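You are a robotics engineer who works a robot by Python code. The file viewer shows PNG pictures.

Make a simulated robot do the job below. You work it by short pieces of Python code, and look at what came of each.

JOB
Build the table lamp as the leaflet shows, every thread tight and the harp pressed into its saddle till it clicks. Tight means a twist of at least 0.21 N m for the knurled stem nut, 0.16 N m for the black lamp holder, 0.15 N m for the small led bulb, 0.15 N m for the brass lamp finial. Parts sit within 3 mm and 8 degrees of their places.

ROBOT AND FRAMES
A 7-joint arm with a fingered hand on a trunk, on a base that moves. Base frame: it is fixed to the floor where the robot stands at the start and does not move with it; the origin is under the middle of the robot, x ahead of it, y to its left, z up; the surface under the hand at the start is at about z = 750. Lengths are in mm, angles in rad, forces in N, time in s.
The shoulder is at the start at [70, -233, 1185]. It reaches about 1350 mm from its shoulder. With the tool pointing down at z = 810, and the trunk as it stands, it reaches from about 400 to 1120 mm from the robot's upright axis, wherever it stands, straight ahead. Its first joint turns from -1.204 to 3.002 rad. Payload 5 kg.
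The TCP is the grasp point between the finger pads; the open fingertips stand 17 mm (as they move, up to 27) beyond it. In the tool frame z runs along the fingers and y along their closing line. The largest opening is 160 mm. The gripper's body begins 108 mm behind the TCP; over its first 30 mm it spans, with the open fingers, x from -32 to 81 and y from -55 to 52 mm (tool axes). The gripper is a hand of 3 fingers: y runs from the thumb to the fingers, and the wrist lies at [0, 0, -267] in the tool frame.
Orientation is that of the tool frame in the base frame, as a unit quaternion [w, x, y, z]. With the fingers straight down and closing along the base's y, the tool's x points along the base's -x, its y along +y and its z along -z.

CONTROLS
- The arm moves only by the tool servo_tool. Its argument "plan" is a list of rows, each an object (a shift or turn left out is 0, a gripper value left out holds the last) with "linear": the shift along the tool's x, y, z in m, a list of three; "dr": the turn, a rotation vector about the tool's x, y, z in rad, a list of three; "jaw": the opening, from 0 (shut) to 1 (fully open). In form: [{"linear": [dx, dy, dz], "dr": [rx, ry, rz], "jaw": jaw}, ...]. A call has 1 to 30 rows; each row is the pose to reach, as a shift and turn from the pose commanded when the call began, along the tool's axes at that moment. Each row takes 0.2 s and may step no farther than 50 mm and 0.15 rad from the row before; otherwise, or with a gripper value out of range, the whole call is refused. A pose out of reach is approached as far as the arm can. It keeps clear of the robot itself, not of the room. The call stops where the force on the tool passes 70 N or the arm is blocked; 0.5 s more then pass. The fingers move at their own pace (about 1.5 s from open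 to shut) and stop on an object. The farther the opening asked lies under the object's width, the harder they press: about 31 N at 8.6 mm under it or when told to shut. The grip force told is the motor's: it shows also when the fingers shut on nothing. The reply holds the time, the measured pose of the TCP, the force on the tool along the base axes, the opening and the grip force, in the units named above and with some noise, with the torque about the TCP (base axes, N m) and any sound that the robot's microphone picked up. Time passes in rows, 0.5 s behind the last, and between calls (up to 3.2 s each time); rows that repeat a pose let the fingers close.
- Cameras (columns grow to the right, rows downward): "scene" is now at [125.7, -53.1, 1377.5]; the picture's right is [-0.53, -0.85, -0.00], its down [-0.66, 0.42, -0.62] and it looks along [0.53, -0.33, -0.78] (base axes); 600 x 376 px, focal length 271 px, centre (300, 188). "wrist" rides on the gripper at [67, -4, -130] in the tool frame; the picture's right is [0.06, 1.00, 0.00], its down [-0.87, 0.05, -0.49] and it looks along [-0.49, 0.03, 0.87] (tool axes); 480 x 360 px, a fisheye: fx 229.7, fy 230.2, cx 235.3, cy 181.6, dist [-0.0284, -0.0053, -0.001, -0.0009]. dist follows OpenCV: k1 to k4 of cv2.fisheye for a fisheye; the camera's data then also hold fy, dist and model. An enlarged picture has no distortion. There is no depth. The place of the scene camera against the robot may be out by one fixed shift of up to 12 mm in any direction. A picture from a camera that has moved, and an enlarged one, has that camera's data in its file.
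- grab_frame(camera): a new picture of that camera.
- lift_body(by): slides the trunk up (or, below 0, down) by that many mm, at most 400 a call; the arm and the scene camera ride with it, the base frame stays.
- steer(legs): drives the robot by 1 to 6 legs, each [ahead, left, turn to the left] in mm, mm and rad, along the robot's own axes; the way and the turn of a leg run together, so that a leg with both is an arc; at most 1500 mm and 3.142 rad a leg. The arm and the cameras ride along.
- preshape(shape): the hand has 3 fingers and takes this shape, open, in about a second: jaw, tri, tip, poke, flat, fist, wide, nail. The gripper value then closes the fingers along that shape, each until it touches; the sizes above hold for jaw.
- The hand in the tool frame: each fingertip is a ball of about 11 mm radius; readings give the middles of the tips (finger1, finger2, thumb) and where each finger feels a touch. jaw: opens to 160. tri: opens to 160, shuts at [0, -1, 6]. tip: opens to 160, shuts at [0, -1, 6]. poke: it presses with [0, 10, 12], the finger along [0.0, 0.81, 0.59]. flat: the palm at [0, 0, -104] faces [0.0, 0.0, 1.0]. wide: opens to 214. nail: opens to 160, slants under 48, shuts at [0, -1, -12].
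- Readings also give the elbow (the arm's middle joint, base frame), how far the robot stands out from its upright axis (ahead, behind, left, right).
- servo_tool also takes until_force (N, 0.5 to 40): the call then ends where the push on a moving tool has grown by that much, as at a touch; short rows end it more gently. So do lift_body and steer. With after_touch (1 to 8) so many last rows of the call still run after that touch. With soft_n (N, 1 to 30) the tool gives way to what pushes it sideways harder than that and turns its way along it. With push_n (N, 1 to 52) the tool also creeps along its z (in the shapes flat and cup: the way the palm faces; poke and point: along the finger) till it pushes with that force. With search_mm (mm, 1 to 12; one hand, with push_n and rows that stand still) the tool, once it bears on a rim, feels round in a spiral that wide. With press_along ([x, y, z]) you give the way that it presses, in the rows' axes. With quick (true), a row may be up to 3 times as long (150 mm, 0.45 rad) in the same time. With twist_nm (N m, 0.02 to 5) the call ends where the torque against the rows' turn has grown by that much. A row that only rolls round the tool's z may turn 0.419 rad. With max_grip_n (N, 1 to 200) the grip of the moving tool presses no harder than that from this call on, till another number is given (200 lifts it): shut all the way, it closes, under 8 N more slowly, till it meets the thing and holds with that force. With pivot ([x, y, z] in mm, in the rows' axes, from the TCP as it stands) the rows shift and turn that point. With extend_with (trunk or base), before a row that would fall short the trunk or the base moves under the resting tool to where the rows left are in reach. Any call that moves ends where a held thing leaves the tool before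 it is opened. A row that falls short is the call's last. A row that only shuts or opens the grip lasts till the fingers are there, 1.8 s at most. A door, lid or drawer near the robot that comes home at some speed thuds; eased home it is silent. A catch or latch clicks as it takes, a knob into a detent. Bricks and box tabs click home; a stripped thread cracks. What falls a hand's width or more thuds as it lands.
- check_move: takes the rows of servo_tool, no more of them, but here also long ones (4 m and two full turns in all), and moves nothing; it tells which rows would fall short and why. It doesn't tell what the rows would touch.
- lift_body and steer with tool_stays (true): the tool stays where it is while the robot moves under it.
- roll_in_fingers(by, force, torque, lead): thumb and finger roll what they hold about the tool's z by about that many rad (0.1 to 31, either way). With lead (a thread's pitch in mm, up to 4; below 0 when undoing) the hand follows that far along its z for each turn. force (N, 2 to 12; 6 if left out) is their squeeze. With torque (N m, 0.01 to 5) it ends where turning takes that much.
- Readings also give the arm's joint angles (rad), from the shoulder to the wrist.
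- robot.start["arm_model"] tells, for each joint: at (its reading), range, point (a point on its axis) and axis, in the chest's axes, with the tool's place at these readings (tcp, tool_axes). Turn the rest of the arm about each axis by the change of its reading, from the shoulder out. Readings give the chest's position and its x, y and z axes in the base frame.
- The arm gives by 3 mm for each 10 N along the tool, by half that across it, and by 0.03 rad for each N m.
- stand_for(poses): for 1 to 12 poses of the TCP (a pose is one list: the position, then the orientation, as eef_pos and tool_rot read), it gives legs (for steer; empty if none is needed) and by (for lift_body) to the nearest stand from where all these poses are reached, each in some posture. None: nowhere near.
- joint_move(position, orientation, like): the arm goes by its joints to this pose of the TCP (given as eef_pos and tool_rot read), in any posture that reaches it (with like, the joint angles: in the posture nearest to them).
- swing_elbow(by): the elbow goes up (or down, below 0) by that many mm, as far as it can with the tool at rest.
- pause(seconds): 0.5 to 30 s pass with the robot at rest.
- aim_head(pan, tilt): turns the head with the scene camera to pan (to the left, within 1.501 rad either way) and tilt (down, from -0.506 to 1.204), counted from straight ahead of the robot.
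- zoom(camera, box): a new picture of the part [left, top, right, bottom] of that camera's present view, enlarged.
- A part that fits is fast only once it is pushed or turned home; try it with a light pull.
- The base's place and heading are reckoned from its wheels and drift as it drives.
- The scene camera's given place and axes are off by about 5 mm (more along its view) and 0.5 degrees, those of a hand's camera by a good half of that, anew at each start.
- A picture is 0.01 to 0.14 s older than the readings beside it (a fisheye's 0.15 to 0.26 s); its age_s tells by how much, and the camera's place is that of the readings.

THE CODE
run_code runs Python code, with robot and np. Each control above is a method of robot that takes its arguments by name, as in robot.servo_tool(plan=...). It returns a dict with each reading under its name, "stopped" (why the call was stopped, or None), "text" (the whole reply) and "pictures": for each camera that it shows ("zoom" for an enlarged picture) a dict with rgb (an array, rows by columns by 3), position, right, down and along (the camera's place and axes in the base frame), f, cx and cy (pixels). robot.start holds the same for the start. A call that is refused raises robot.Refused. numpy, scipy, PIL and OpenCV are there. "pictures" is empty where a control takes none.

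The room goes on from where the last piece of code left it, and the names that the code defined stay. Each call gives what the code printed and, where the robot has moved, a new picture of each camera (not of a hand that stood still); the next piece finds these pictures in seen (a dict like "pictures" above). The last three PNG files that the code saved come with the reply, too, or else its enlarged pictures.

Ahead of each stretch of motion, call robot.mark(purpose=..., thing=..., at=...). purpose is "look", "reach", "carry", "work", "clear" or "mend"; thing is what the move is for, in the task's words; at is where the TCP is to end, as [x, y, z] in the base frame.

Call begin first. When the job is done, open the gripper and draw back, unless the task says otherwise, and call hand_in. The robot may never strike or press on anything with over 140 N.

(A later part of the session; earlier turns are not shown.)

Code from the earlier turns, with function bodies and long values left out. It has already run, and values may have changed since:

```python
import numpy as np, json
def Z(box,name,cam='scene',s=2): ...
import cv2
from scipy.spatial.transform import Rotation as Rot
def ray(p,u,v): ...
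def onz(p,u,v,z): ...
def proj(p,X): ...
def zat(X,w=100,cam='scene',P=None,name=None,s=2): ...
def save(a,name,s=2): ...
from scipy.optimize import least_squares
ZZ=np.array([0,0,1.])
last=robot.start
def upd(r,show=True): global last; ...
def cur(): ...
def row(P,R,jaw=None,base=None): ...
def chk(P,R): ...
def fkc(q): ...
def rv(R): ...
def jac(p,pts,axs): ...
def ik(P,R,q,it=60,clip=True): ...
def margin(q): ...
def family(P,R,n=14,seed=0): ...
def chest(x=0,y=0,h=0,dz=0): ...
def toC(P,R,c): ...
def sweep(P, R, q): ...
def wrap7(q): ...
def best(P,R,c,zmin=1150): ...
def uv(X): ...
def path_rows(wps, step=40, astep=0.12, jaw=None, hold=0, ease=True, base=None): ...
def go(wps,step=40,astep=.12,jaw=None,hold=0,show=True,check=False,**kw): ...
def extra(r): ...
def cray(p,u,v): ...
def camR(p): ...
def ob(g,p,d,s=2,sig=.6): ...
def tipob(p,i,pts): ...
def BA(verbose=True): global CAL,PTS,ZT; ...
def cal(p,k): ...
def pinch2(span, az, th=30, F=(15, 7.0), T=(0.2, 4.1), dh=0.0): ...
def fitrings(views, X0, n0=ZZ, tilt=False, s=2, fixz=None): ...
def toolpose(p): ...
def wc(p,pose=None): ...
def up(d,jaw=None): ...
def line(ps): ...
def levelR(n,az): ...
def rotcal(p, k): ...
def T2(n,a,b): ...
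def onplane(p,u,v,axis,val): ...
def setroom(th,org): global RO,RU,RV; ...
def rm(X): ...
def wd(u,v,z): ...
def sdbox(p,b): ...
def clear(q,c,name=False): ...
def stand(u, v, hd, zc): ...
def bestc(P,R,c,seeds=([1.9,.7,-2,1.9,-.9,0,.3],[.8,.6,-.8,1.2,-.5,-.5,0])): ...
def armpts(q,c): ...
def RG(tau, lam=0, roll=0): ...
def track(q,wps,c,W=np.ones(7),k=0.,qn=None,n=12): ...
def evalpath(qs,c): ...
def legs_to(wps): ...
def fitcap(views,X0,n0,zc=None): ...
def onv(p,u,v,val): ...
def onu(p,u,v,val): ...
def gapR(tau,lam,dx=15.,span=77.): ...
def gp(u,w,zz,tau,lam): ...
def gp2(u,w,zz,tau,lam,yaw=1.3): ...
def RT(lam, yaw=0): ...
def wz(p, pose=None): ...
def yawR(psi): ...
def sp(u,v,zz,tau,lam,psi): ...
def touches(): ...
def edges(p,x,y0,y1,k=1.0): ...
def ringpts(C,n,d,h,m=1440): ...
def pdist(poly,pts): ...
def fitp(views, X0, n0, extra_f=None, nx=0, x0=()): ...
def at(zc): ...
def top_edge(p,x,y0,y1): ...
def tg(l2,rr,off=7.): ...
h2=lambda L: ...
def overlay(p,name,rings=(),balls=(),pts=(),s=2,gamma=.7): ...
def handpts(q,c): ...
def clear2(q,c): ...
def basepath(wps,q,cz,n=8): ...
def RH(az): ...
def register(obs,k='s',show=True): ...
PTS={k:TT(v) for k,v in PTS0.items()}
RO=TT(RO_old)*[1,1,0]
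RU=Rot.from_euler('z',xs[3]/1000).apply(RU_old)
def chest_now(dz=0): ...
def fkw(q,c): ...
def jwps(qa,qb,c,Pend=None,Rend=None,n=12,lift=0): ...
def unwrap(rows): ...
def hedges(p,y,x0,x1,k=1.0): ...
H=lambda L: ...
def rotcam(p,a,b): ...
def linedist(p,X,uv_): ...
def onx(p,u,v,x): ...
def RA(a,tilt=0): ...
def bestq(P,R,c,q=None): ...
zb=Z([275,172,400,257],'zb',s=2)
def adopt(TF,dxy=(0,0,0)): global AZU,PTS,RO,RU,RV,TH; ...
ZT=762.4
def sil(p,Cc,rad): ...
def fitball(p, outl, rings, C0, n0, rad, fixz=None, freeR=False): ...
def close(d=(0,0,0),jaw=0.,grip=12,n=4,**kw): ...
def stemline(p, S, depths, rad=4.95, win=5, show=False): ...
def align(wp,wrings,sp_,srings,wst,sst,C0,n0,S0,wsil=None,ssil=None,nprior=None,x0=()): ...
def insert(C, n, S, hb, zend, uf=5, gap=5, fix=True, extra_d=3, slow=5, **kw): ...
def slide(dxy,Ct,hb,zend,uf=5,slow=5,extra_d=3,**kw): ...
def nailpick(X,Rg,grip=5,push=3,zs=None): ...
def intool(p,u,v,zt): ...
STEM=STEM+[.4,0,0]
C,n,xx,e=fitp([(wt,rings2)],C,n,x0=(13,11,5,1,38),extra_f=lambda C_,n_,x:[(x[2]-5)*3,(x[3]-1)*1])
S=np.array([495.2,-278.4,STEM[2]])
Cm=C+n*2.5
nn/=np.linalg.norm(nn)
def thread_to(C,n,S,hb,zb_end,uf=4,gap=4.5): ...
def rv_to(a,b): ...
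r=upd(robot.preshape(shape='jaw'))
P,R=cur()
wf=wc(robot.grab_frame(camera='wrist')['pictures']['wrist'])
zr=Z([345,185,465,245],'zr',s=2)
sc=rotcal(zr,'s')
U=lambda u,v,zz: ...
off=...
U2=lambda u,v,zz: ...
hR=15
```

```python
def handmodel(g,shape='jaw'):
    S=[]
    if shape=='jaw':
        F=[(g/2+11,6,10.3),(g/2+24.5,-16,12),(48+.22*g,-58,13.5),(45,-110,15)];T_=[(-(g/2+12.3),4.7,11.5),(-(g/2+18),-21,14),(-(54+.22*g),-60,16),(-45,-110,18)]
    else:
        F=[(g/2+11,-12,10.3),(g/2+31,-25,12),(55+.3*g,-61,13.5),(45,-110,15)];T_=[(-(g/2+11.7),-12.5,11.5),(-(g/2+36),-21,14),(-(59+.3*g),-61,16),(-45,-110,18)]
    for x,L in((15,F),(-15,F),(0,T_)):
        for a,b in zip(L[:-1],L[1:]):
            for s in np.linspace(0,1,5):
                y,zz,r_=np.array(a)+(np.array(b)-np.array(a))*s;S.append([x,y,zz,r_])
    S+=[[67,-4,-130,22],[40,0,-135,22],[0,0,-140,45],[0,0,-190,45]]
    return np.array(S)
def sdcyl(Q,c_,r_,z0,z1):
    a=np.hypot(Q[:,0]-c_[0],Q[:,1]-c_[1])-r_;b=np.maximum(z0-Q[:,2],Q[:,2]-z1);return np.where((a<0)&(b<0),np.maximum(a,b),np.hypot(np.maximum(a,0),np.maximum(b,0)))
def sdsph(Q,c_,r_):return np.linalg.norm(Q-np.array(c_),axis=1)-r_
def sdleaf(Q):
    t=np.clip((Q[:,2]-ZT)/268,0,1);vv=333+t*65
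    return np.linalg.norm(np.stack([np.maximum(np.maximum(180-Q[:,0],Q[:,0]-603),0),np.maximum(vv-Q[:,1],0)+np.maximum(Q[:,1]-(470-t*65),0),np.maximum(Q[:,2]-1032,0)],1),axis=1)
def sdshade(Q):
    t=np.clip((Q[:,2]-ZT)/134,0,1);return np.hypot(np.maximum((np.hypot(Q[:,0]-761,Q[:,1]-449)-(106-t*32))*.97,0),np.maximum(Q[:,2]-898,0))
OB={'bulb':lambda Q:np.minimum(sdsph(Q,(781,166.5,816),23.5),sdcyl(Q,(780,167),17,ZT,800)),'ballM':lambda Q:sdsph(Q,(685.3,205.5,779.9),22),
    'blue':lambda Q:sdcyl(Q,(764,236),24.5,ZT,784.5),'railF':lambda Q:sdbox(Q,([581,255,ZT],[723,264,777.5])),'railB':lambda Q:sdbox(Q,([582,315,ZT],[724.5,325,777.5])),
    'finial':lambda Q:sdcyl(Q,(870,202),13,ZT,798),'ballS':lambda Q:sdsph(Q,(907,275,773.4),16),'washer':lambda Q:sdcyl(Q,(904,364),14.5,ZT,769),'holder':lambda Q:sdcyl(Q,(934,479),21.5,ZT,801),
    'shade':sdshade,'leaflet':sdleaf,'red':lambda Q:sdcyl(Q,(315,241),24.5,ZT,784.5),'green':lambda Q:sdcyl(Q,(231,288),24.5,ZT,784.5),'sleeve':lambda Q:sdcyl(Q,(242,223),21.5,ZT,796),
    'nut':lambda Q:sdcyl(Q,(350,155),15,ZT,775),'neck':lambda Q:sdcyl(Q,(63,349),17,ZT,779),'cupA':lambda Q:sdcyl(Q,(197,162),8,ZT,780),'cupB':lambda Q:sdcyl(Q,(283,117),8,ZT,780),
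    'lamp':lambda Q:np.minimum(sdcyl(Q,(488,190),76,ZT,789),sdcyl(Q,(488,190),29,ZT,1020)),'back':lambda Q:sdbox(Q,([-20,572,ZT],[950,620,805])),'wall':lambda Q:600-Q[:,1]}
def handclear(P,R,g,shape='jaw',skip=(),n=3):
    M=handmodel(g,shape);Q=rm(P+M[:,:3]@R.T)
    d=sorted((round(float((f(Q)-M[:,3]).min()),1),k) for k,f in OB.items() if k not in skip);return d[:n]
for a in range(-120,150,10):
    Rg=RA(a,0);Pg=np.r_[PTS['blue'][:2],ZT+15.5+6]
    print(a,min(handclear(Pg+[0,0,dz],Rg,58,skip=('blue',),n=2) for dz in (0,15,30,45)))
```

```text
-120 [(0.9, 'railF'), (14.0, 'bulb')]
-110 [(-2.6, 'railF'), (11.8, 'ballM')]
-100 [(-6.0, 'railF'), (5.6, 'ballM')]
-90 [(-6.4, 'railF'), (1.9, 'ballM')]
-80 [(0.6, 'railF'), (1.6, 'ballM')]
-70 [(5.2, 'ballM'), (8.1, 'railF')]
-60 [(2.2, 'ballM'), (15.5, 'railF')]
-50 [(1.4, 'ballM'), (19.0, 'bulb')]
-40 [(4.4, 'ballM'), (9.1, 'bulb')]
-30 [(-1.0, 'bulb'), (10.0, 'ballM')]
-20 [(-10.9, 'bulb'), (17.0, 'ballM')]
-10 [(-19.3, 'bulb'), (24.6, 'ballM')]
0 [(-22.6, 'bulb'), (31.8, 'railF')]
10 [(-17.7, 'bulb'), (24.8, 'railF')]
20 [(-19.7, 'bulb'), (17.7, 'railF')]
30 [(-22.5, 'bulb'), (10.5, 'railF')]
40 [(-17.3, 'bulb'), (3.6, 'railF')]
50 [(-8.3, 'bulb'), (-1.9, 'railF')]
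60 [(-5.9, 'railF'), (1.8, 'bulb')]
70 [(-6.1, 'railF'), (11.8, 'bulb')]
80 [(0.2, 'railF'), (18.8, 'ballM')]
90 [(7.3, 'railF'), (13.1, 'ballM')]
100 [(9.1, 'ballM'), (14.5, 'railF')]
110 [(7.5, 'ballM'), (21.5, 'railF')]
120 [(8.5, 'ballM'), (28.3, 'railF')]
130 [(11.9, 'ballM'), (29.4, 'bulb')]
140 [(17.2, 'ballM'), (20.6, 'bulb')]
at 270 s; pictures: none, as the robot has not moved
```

```python
TO=np.array([3.8,2.7,0])   # table-level offset seen by the hand camera
for k in PTS:
    if k not in('top','foot'):PTS[k]=PTS[k]+TO
RO=RO+TO
STEM=np.array([495.2,-278.4,1019.5])
P,R=cur();Rg=RA(-38,0);Ph=np.r_[PTS['blue'][:2],812]
robot.mark(purpose='reach',thing='blue cylinder',at=[float(v) for v in np.r_[Ph[:2],ZT+21.5]])
wps=[(P+RU*60+[0,0,14],R),(wd(690,215,925),RA(-24,0)),(Ph+[0,0,55],Rg),(Ph,Rg)]
rows=path_rows(wps,35,.12,jaw=55/160);rows[0]['jaw']=1.;rows[1]['jaw']=.8
print(robot.check_move(plan=rows)['text'][:40],[handclear(*w_,55,skip=('blue',),n=1) for w_ in wps[1:]])
r=upd(robot.servo_tool(plan=rows));extra(r)
wb_=wc(Z([140,70,340,250],'z1','wrist',s=2))
```

```text
every row is in reach
fingertips at the  [[(105.1, 'bulb')], [(27.6, 'bulb')], [(6.6, 'bulb')]]
t 273.3 stop None pos [340.6, -508.3, 812.8] az 188.4 tilt -0.1 roll 0.0 F [-0.7, -0.3, 0.3] T [0.0, 0.01, -0.03] gap 55.1 grip 0.1
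     {'fingertips': [[15.5, 38.0, 6.6], [-14.7, 36.7, 6.1], [-0.7, -39.7, 5.3]], 'joint angles': [1.653, 1.185, -2.121, 1.902, -1.114, -0.126, -0.045], 'elbow': [-34.7, -533.9, 1366.7], "joints allow a turn about the tool's z of": [2.967, -2.967]}
["joints allow a turn about the tool's z of: [2.967, -2.967]"]
at 273 s; pictures: scene, wrist, z1.png
```

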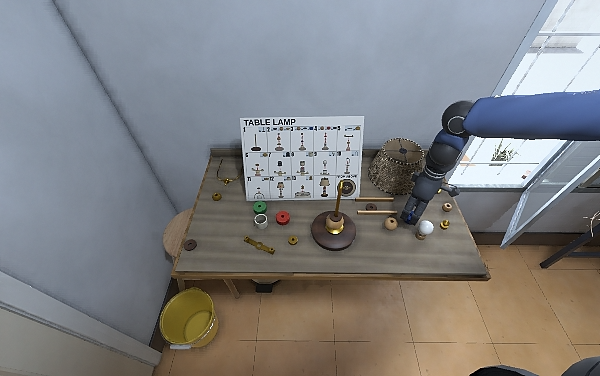

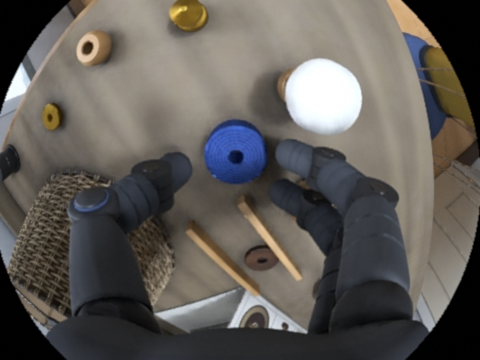

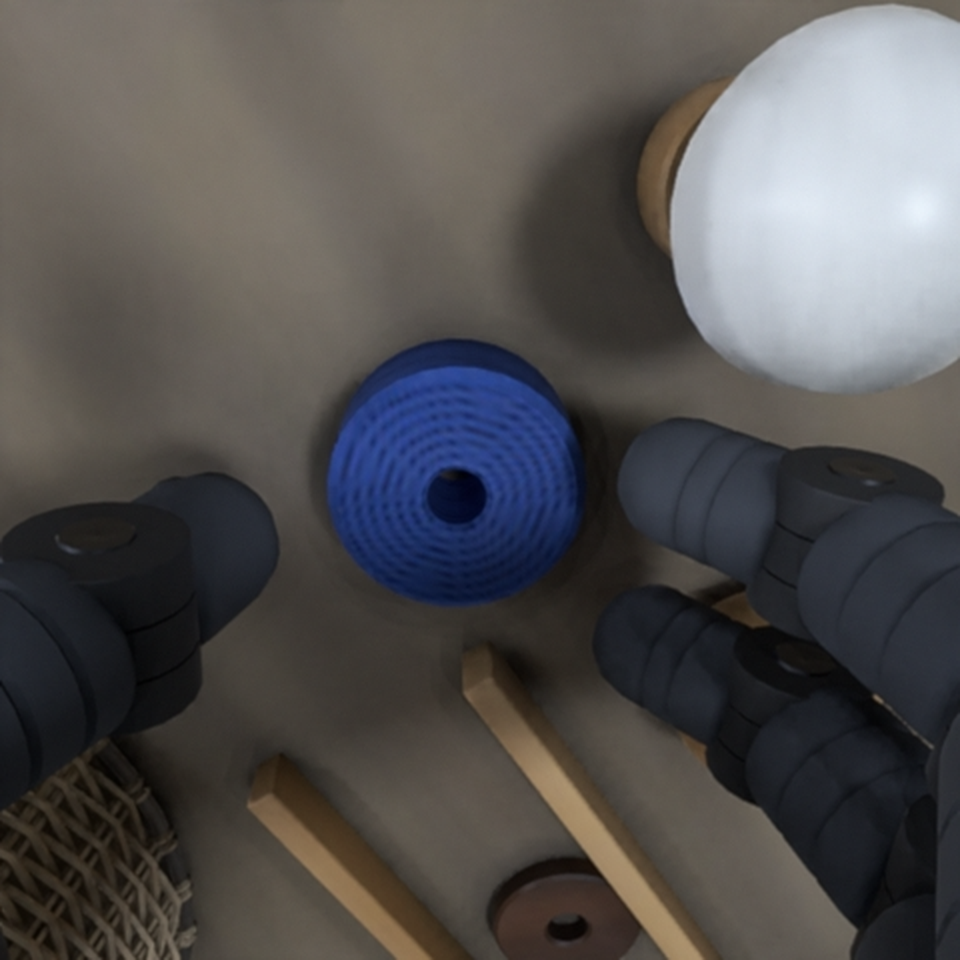

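```python
P,R=cur()
X=onz(wb_,457/2-.25,496/2-.25,784.4);print('blue',X-PTS['blue'],R.T@(X-P))
C,n,xx,e=fitp([(wb_,[(49,22,H([(328,490),(586,492),(457,366),(457,606),(365,400),(550,400)])),(49,0,H([(457,338),(400,352),(515,353)]))])],np.r_[X[:2],ZT],ZZ,extra_f=lambda C_,n_,x:[n_[0]*300,n_[1]*300]);print(C,e,R.T@(C-P))
wr=wc(Z([175,185,315,295],'z2','wrist',s=2))
pts=H([(671,220),(690,130),(760,50),(890,5),(700,330),(770,380),(850,393),(940,372)])
rr=least_squares(lambda x:pdist(proj(wb_,sil(wb_,x[:3],x[3])),np.array(pts))+[(x[2]-816)*3],[*PTS['bulb'][:2],816,23]);print('bulb',rm(rr.x[:3]),rr.x[3])
```

```text
blue [-2.28  0.09 -0.07] [ 0.84  0.41 28.4 ]
[ 340.96 -507.7   758.67] 1.14 [-0.55  0.54 54.13]
bulb [780.77 163.17 816.  ] 22.806353400053343
at 273 s; pictures: z2.png
```

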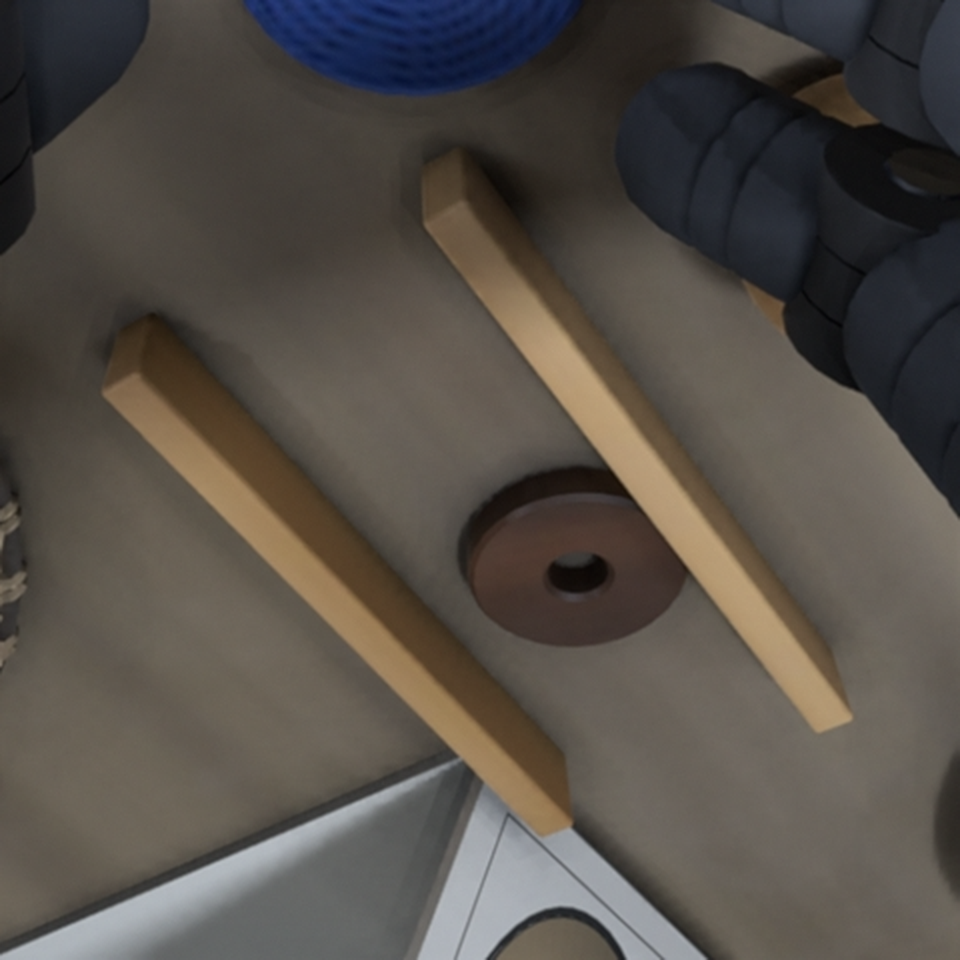

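```python
Wp=lambda p,u,v,zz:onz(p,u/2-.25,v/2-.25,zz)
RAIL={k:rm(Wp(wr,*u,777.4)) for k,u in dict(Fri=(423,226),Fro=(464,203),Fli=(817,732),Flo=(853,718),Bro=(103,393),Bri=(139,372),Blo=(541,836),Bli=(573,824)).items()};print(RAIL,rm(Wp(wr,580,576,769)))
P,R=cur();Pg=np.r_[X[:2],ZT+21.7]-R@np.array([0,.8,0])
print(handclear(Pg,R,55,skip=('blue',)))
r=go([(Pg,R)],step=12)
r=close(jaw=28/160,grip=12,n=4)
assert all(t is not None for t in last['touch']) and last['gripper_force']>6
P,R=cur();Ct=np.array([0,.8,21.7]);Rs=RA(-38,0)
Ph=STEM+[0,0,9]-Rs@Ct
robot.mark(purpose='carry',thing='blue cylinder',at=[float(v) for v in np.r_[Ph[:2],921]])
r=go([(P+[0,0,75],Rs),(wd(690,222,985),Rs),(Ph+[0,0,16]+RU*55,Rs),(Ph,Rs)],step=36,check=True);extra(r)
def look2(wbox=(150,50,330,230),w=70,dz=0):
    global wb_,sc
    wb_=wc(Z(list(wbox),'z1','wrist',s=2))
    sc=rotcal(zat(STEM+[0,0,dz],w,P=rotcal(robot.grab_frame(camera='scene')['pictures']['scene'],'s'),name='sA'),'s')
look2()
```

```text
{'Fri': array([723.32, 261.53, 777.4 ]), 'Fro': array([723.33, 254.29, 777.4 ]), 'Fli': array([583.8 , 265.64, 777.4 ]), 'Flo': array([583.7 , 258.22, 777.4 ]), 'Bro': array([725.25, 321.68, 777.4 ]), 'Bri': array([725.37, 314.16, 777.4 ]), 'Blo': array([585.54, 326.04, 777.4 ]), 'Bli': array([585.31, 318.67, 777.4 ])} [637.11 285.   769.  ]
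[(4.6, 'bulb'), (8.1, 'ballM'), (31.4, 'railF')]
t 274.6 stop None pos [340.1, -509.5, 783.7] az 188.5 tilt 0.0 roll 0.0 F [0.1, -0.8, 0.2] T [0.01, -0.01, 0.01] gap 55.1 grip 0.1
     {'fingertips': [[15.5, 38.0, 6.6], [-15.1, 38.3, 6.5], [-0.7, -39.7, 5.3]], 'joint angles': [1.606, 1.173, -2.124, 1.874, -1.068, -0.143, -0.063], 'elbow': [-32.4, -535.2, 1359.5], "joints allow a turn about the tool's z of": [3.142, -2.967]}
t 275.9 stop None pos [340.4, -509.3, 783.9] az 188.5 tilt 0.0 roll 0.0 F [-0.4, 0.3, -0.1] T [0.01, 0.0, -0.02] gap 39.8 grip 11.7
     {'mean force': [0.21, -0.1, -0.02], 'fingertips': [[15.3, 30.4, 5.5], [-14.8, 30.1, 4.9], [0.5, -30.9, 5.0]], 'touch': [[10.7, 23.2, 6.8], [-11.9, 23.0, 5.8], [-1.3, -21.4, 4.7]], 'joint angles': [1.606, 1.173, -2.122, 1.876, -1.068, -0.143, -0.063], 'elbow': [-32.4, -535.2, 1359.5], "joints allow a turn about the tool's z of": [3.142, -2.967]}
t 279.0 stop None pos [494.9, -279.1, 1050.2] az 188.4 tilt -0.1 roll -0.1 F [-0.4, 0.1, -0.7] T [-0.01, -0.01, 0.03] gap 39.7 grip 11.9
     {'fingertips': [[15.3, 30.4, 5.5], [-14.8, 30.1, 4.9], [0.5, -30.9, 5.0]], 'touch': [[11.0, 23.1, 5.4], [-12.2, 23.3, 5.3], [-1.4, -22.1, 5.2]], 'joint angles': [2.011, 0.789, -2.058, 2.201, -1.265, 0.147, 0.635], 'elbow': [158.4, -505.8, 1533.6], "joints allow a turn about the tool's z of": [2.269, -3.665]}
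['touch: [[11.0, 23.1, 5.4], [-12.2, 23.3, 5.3], [-1.4, -22.1, 5.2]]', "joints allow a turn about the tool's z of: [2.269, -3.665]"]
at 279 s; pictures: scene, wrist, z1.png, sA.png
```

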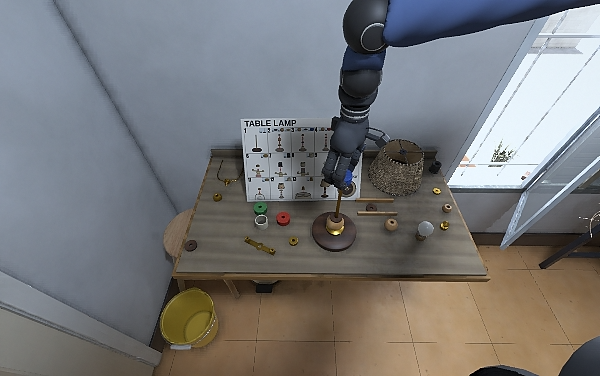

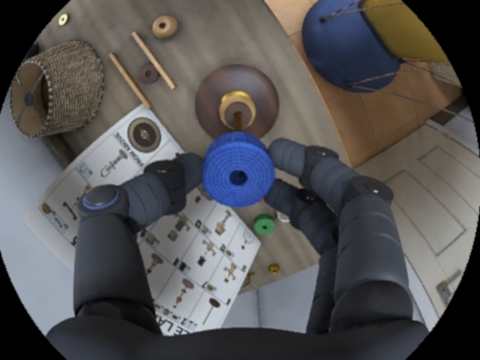

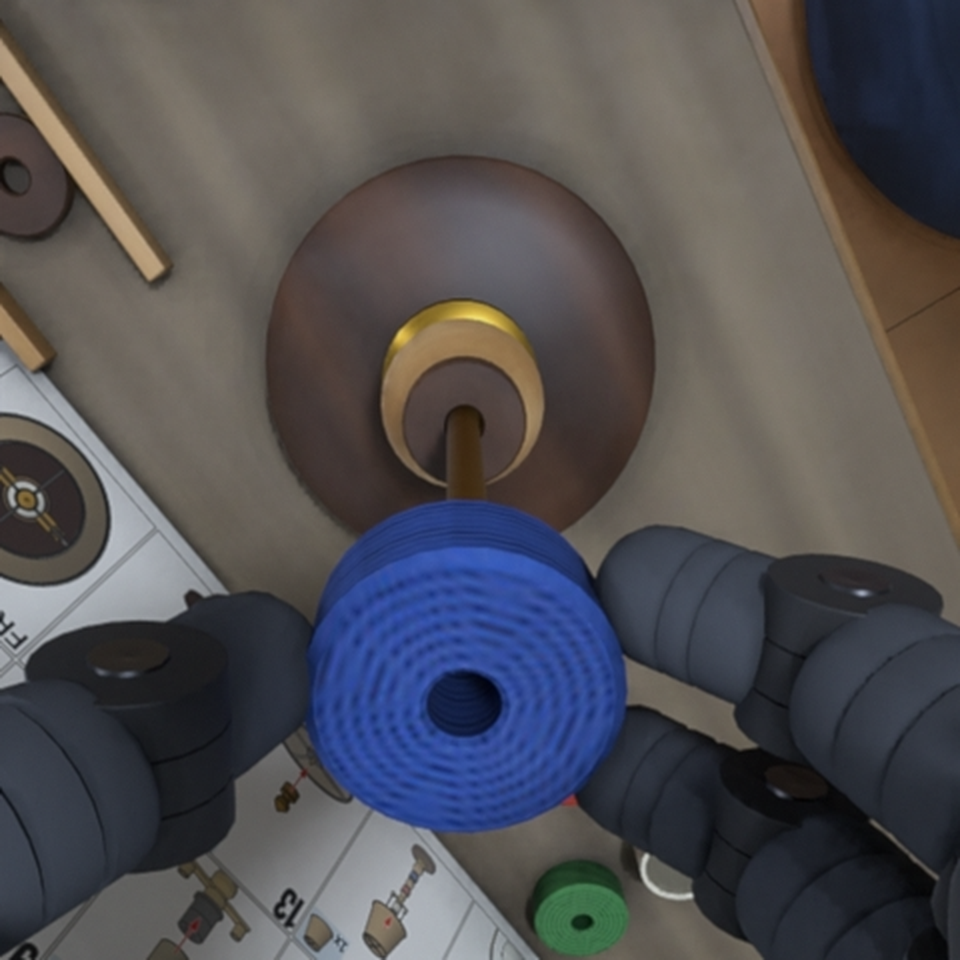

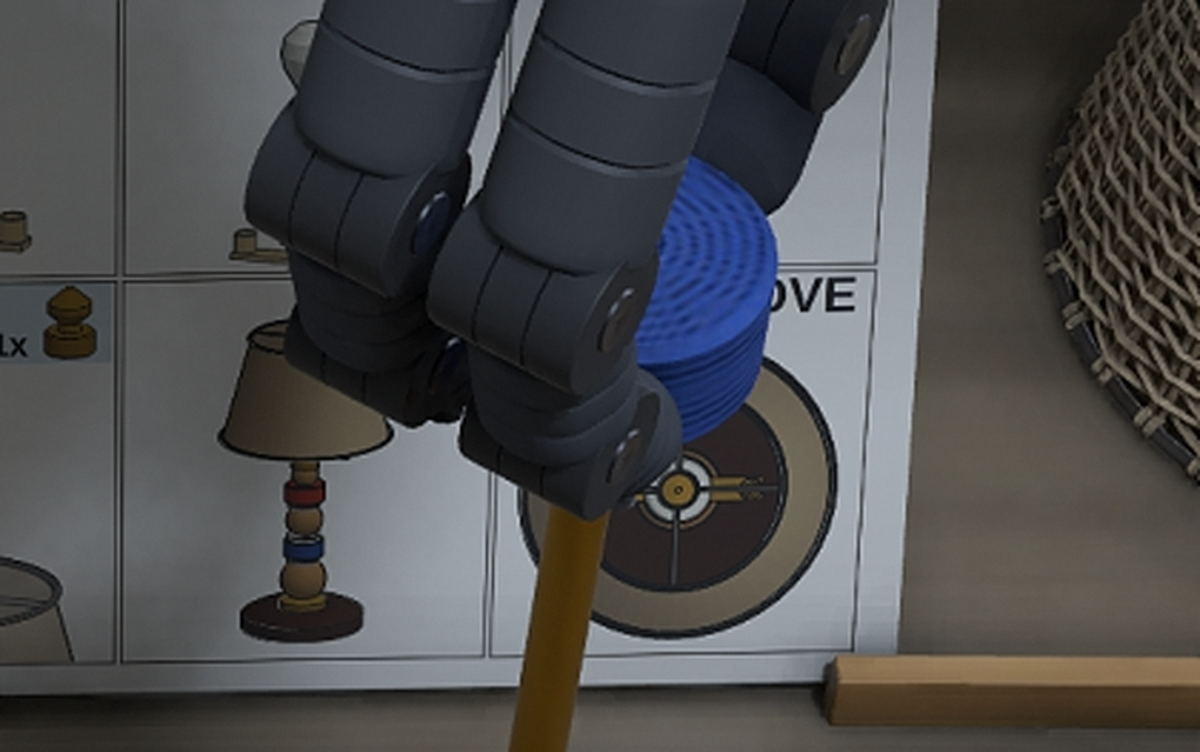

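```python
P,R=cur()
wst=stemline(wb_,STEM,(85,100,120,140),show=True);sst=stemline(sc,STEM,(35,45,55,65,72),show=True)
wt_=H([(307,690),(627,690),(466,547),(465,832),(350,590),(580,588),(370,800),(560,800)]);wbm=H([(466,500),(400,513),(530,511),(350,548),(575,548)]);wh=H([(427,704),(502,704),(465,670),(465,737)])
st_=H([(691,155),(740,186),(777,250),(760,307),(700,350),(640,361)]);sb=H([(755,383),(720,422),(685,443)])
for D in (48,48.6):
    C,n,S=align(wb_,[(D,22,wt_),(D,0,wbm),(lambda x:x[0],22,wh)],sc,[(D,22,st_),(D,0,sb)],wst,sst,P+R@Ct,ZZ,STEM,x0=(11.3,),nprior=60)
    print('in tool',R.T@(C-P),'n',n*100,'stem',S,'stem - bottom hole',S-C)
X=Wp(wb_,464.5,426,857);print('disc hole',X,X-C)
```

```text
depth 85 off -3.1 width 9.1 score 0.005
  depth 100 off -3.1 width 9.1 score 0.006
  depth 120 off -3.05 width 9.1 score 0.006
  depth 140 off -4.65 width 9.1 score 0.006
  depth 35 off 0.3 width 9.1 score 0.017
  depth 45 off -0.22 width 9.65 score 0.021
  depth 55 off 0.4 width 9.1 score 0.021
  depth 65 off 0.25 width 9.1 score 0.039
  depth 72 off 0.23 width 9.25 score 0.037
res [ 1.2 -0.3 -0.5 -0.7 -0.7 -0.5  1.5  1.2  0.6  0.1 -1.  -0.9  0.4 -0.4  0.5  1.6 -1.9  0.8  0.5 -0.7 -0.1 -0.3 -0.3 -1.2  1.5  1.  -1.1 -1.1 -1.3
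  3.5 -0.4  1.2 -0.6 -0.1 -0.  -0.  -0.  -0.5 -0.4] scene rot [-0.9 -1.7] [11.35]
in tool [-1.55  1.98 23.27] n [ 0.97  0.34 99.99] stem [ 494.28 -275.05 1019.5 ] stem - bottom hole [-1.82  1.91 -7.42]
res [ 1.3 -0.3 -0.5 -0.8 -0.6 -0.5  1.4  1.3  0.6  0.  -1.  -1.   0.6 -0.3  0.5  1.6 -1.9  1.1  0.6 -0.8 -0.3 -0.3 -0.  -1.3  1.5  1.2 -1.1 -1.1 -1.3
  3.5 -0.4  1.2 -0.6 -0.1 -0.  -0.  -0.1 -0.7 -0.3] scene rot [-2.  -2.6] [11.49]
in tool [-2.32  2.12 24.81] n [ 1.27  0.04 99.99] stem [ 494.79 -274.91 1019.5 ] stem - bottom hole [-2.05  1.81 -5.89]
disc hole [ 499.74 -273.9   857.  ] [   2.9     2.83 -168.39]
at 279 s; pictures: none, as the robot has not moved
```

```python
zb2=Z([275,172,400,257],'zb2',s=2)
a=np.asarray(zb['rgb'],float).mean(2);b=np.asarray(zb2['rgb'],float).mean(2)
def shift(a,b,box):
    l,t,r_,bt=box;A=a[t:bt,l:r_].astype(np.float32);B=b[t:bt,l:r_].astype(np.float32)
    M=np.eye(2,3,dtype=np.float32);cc,M=cv2.findTransformECC(A,B,M,cv2.MOTION_TRANSLATION,(3,200,1e-6),None,5);return M[:,2].round(2),round(cc,2)
for nm,box in dict(nut=(75,275,140,335),red=(20,165,105,245),rails=(378,108,575,200),baseFront=(215,310,365,365),baseLeft=(178,220,225,300),baseRight=(360,215,400,300)).items():print(nm,shift(a,b,box))
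wz_=wc(Z([205,75,270,145],'z2','wrist',s=2));save(np.clip((wz_['rgb']/255.)**.6*290,0,255),'z2',2)
```

```text
nut (array([-2.34,  1.22], dtype=float32), 0.84)
red (array([-2.49,  1.33], dtype=float32), 0.93)
rails (array([-2.19,  0.84], dtype=float32), 0.94)
baseFront (array([ 0.11, -0.64], dtype=float32), 0.78)
baseLeft (array([-3.61, -0.01], dtype=float32), 0.86)
baseRight (array([-3.22,  1.81], dtype=float32), 0.97)
at 279 s; pictures: zb2.png, z2.png
```

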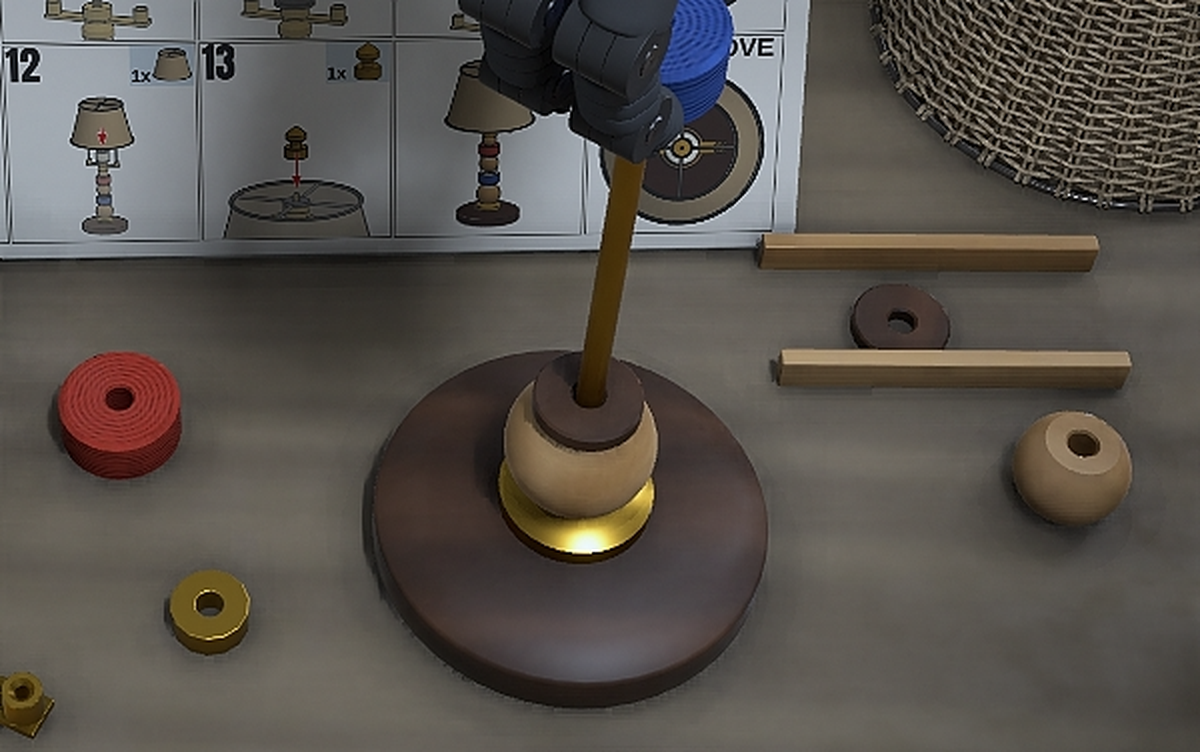

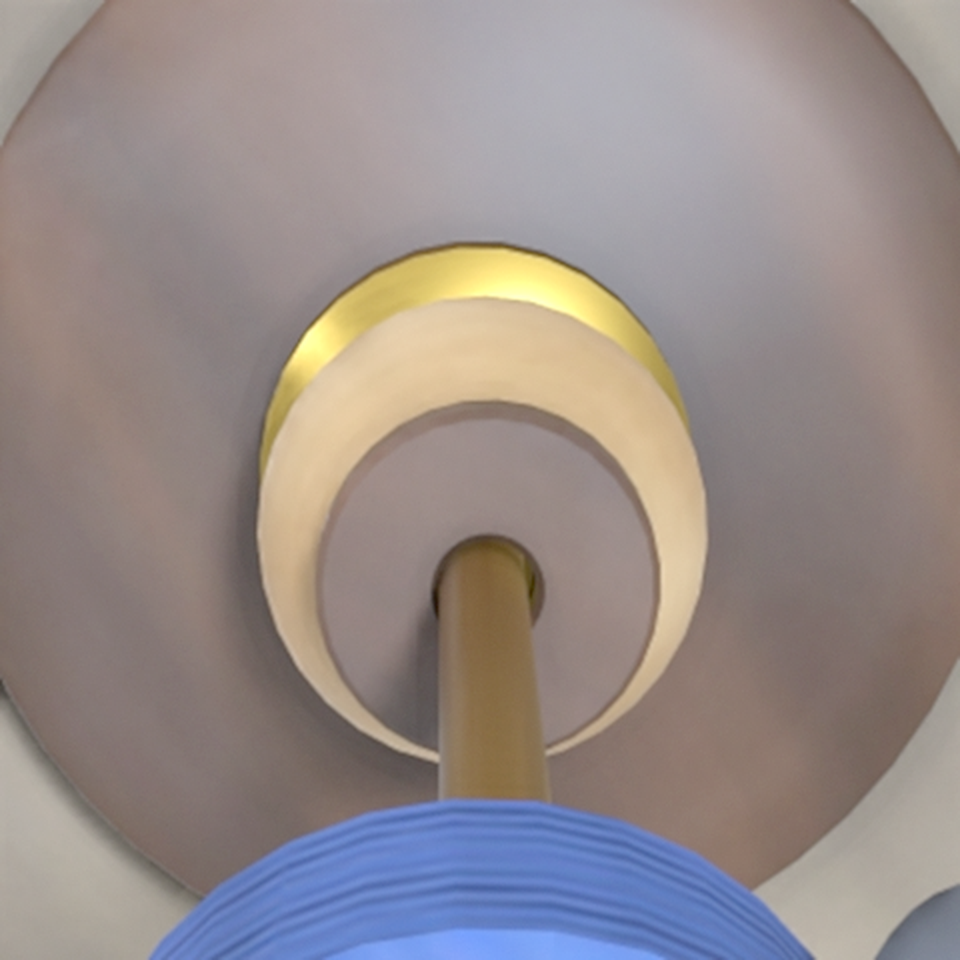

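```python
L=[]
for y in (300,320,340,360,385,394):
    e=hedges(wz_,y,208,285);print(y,e)
def plane(p,pts):
    D=np.array([ray(p,*u)[1] for u in pts]);m=np.linalg.svd(D)[2][-1];return np.array(p['position']),m
C,n,S=align(wb_,[(48,22,wt_),(48,0,wbm),(lambda x:x[0],22,wh)],sc,[(48,22,st_),(48,0,sb)],wst,sst,P+R@Ct,ZZ,STEM,x0=(11.3,),nprior=60)
o,m=plane(wz_,H([(485,600),(495.5,790)]));m*=np.sign(m@R[:,1])
print('plane tilt deg',np.degrees(m[2]),'hole off plane',(np.r_[C[:2],STEM[2]]-o)@m,'S off plane',(S-o)@m)
```

```text
300 [(215.2, 28.1), (219.3, 22.3), (223.8, 4.4), (229.0, 4.0), (263.7, 17.8), (267.1, 4.1), (271.7, 21.3)]
320 [(219.1, 11.0), (224.0, 4.7), (228.4, 3.9), (265.1, 8.8)]
340 [(218.9, 11.0), (224.4, 3.3), (267.8, 10.0)]
360 [(218.9, 17.7), (221.7, 3.2), (231.4, 3.0), (269.9, 9.6)]
385 [(218.8, 27.7), (222.2, 7.6), (271.2, 4.7), (274.0, 4.6)]
394 [(218.8, 22.0), (222.2, 7.7), (271.7, 5.5), (274.9, 5.1)]
res [ 1.2 -0.3 -0.5 -0.7 -0.7 -0.5  1.5  1.2  0.6  0.1 -1.  -0.9  0.4 -0.4  0.5  1.6 -1.9  0.8  0.5 -0.7 -0.1 -0.3 -0.3 -1.2  1.5  1.  -1.1 -1.1 -1.3
  3.5 -0.4  1.2 -0.6 -0.1 -0.  -0.  -0.  -0.5 -0.4] scene rot [-0.9 -1.7] [11.35]
plane tilt deg -0.08855510219630948 hole off plane -1.9627944638445733 S off plane 0.3684519334031455
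at 279 s; pictures: none, as the robot has not moved
```

```python
s_=rotcam(sc,-.9,-1.7)
overlay(s_,'o1',rings=[(C,n,48,22),(C,n,48,0),(S,ZZ,9.9,0),(S,ZZ,9.9,-35),(S,ZZ,9.9,-55),(S,ZZ,9.9,-75)])
wf=wc(robot.grab_frame(camera='wrist')['pictures']['wrist'])
wq=wc(Z([110,0,310,255],'z3','wrist',s=2))
overlay(wq,'o2',pts=[PTS[k] for k in('ballM','discM','green','washer','neck')]+[np.r_[S[:2],857]],rings=[(np.r_[S[:2],783],ZZ,151,0)])
```

```text
at 279 s; pictures: o1.png, z3.png, o2.png
```

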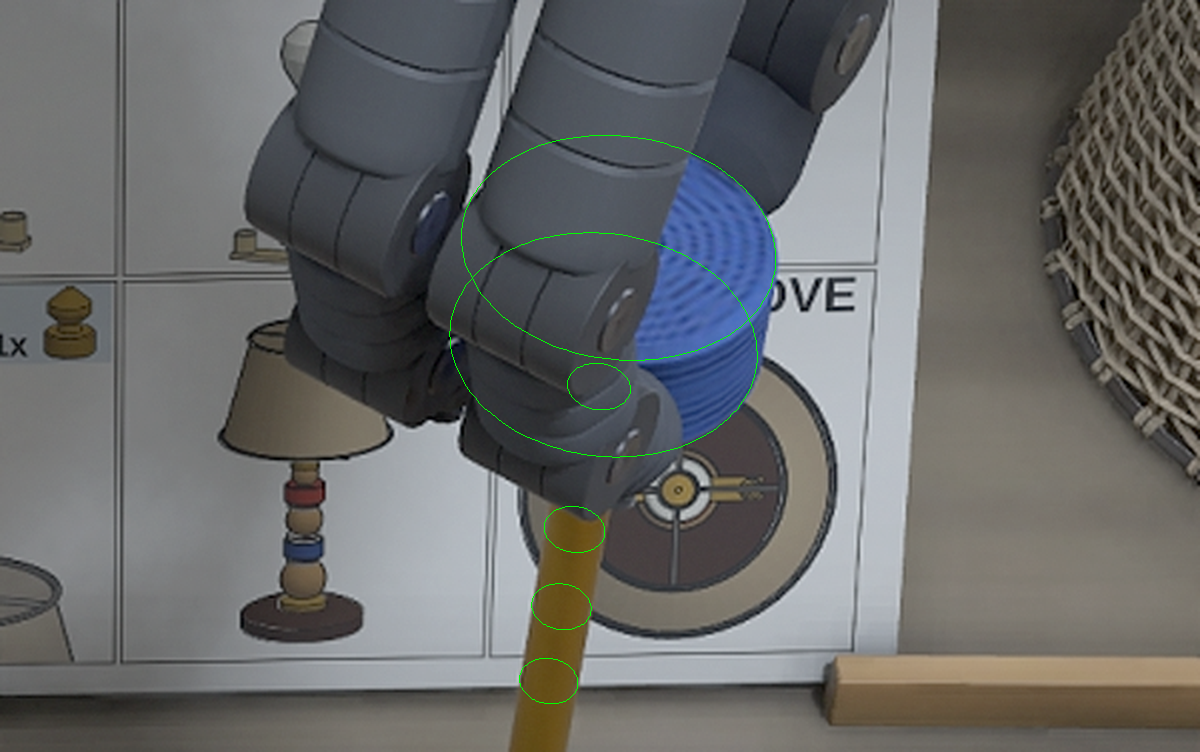

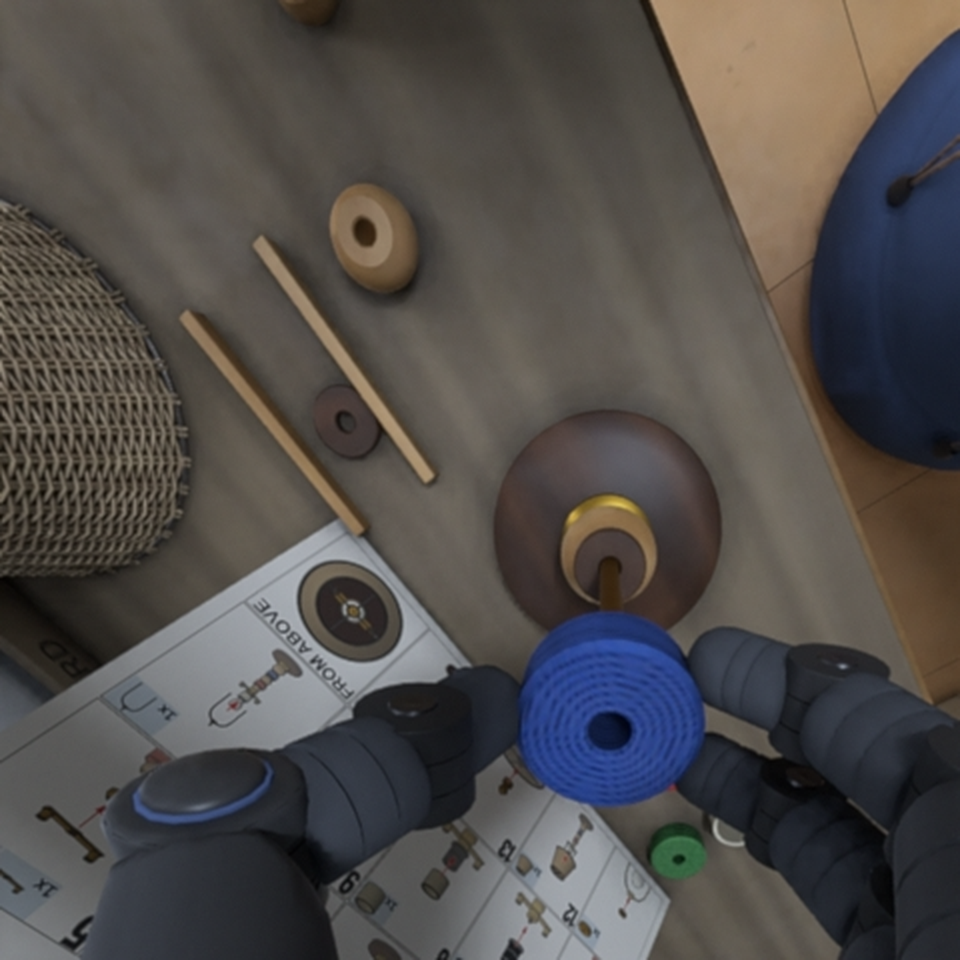

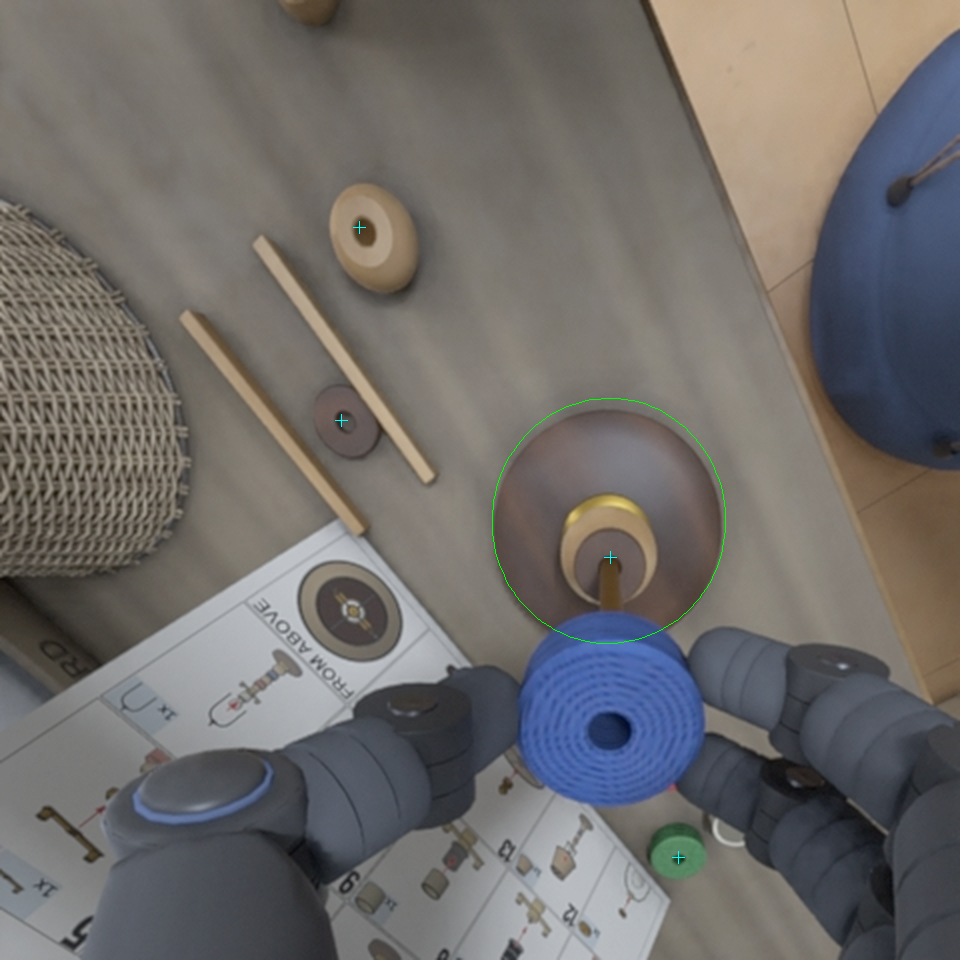

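```python
P,R=cur()
S=np.r_[(C+R@np.array([1.1,2.0,0]))[:2],STEM[2]]
nn=(n+ZZ)/2;nn/=np.linalg.norm(nn)
Ct=thread_to(C,nn,S,0,1019.5-99-22.5)
```

```text
t 281.0 stop stopped in row 7: the force on the tool changed by as much as was asked; the commanded pose now lies on the row's line, as far along as the tool got pos [495.0, -277.5, 1040.6] az 188.4 tilt 0.0 roll 0.0 F [0.6, -1.1, 0.2] T [-0.03, -0.02, -0.01] gap 39.3 grip 12.1
     {'fingertips': [[15.3, 30.4, 5.5], [-14.8, 30.1, 4.9], [0.5, -30.9, 5.0]], 'touch': [[10.9, 21.9, 6.4], [-11.9, 22.4, 5.2], [-1.3, -22.5, 4.4]], 'joint angles': [1.995, 0.791, -2.058, 2.204, -1.26, 0.127, 0.635], 'elbow': [161.6, -508.5, 1529.5], "joints allow a turn about the tool's z of": [2.269, -3.665], 'stopped in row 7': "the force on the tool changed by as much as was asked; the commanded pose now lies on the row's line, as far along as the tool got"}
['touch: [[10.9, 21.9, 6.4], [-11.9, 22.4, 5.2], [-1.3, -22.5, 4.4]]', "joints allow a turn about the tool's z of: [2.269, -3.665]", "stopped in row 7: the force on the tool changed by as much as was asked; the commanded pose now lies on the row's line, as far along as the tool got"]
rows 16 bottom z 1017.3 want 898.0 stem top in tool [-0.07  2.37 21.1 ]
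at 281 s; pictures: scene, wrist
```

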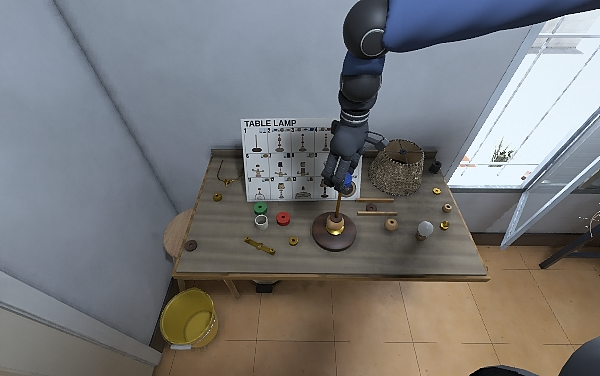

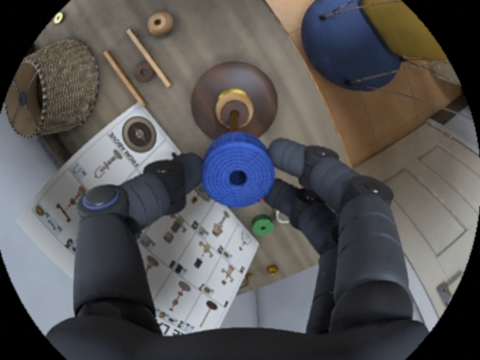

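```python
look2()
wz_=wc(Z([205,75,270,145],'z2','wrist',s=2));save(np.clip((wz_['rgb']/255.)**.6*290,0,255),'z2',2)
for y in (300,320,340,360,385,394):print(y,[e for e in hedges(wz_,y,180,265) if e[1]>4.5])
for y in (280,300,330,360,372):print('s',y,[e for e in hedges(sc,y,245,312) if e[1]>12])
for y in (100,120,140,160,190,210):print('b',y,[e for e in hedges(sc,y,350,400) if e[1]>20])
```

```text
300 [(187.0, 8.3), (190.8, 5.9), (197.7, 11.6), (202.6, 4.7), (244.6, 13.1), (249.5, 16.8)]
320 [(185.1, 5.4), (196.5, 8.9), (245.1, 8.4)]
340 [(195.4, 10.8), (246.8, 9.1)]
360 [(194.1, 10.8), (248.2, 9.2)]
385 [(192.9, 13.3), (250.7, 8.1)]
394 [(192.7, 6.6), (251.6, 5.2)]
s 280 [(246.1, 28.7), (248.2, 53.6), (266.6, 83.3), (269.7, 13.8), (300.5, 16.8)]
s 300 [(247.1, 64.1), (266.1, 78.4), (295.9, 17.1)]
s 330 [(261.2, 71.3), (290.9, 71.7)]
s 360 [(256.6, 28.8), (285.2, 29.6)]
s 372 [(254.5, 28.3), (283.3, 26.7)]
b 100 []
b 120 [(372.2, 23.6), (390.1, 79.8)]
b 140 [(383.8, 22.3), (390.9, 59.6), (395.3, 90.4)]
b 160 [(384.5, 55.9)]
b 190 [(378.6, 25.9), (391.3, 28.6)]
b 210 [(374.5, 21.6), (383.2, 38.4)]
at 281 s; pictures: z1.png, sA.png, z2.png
```

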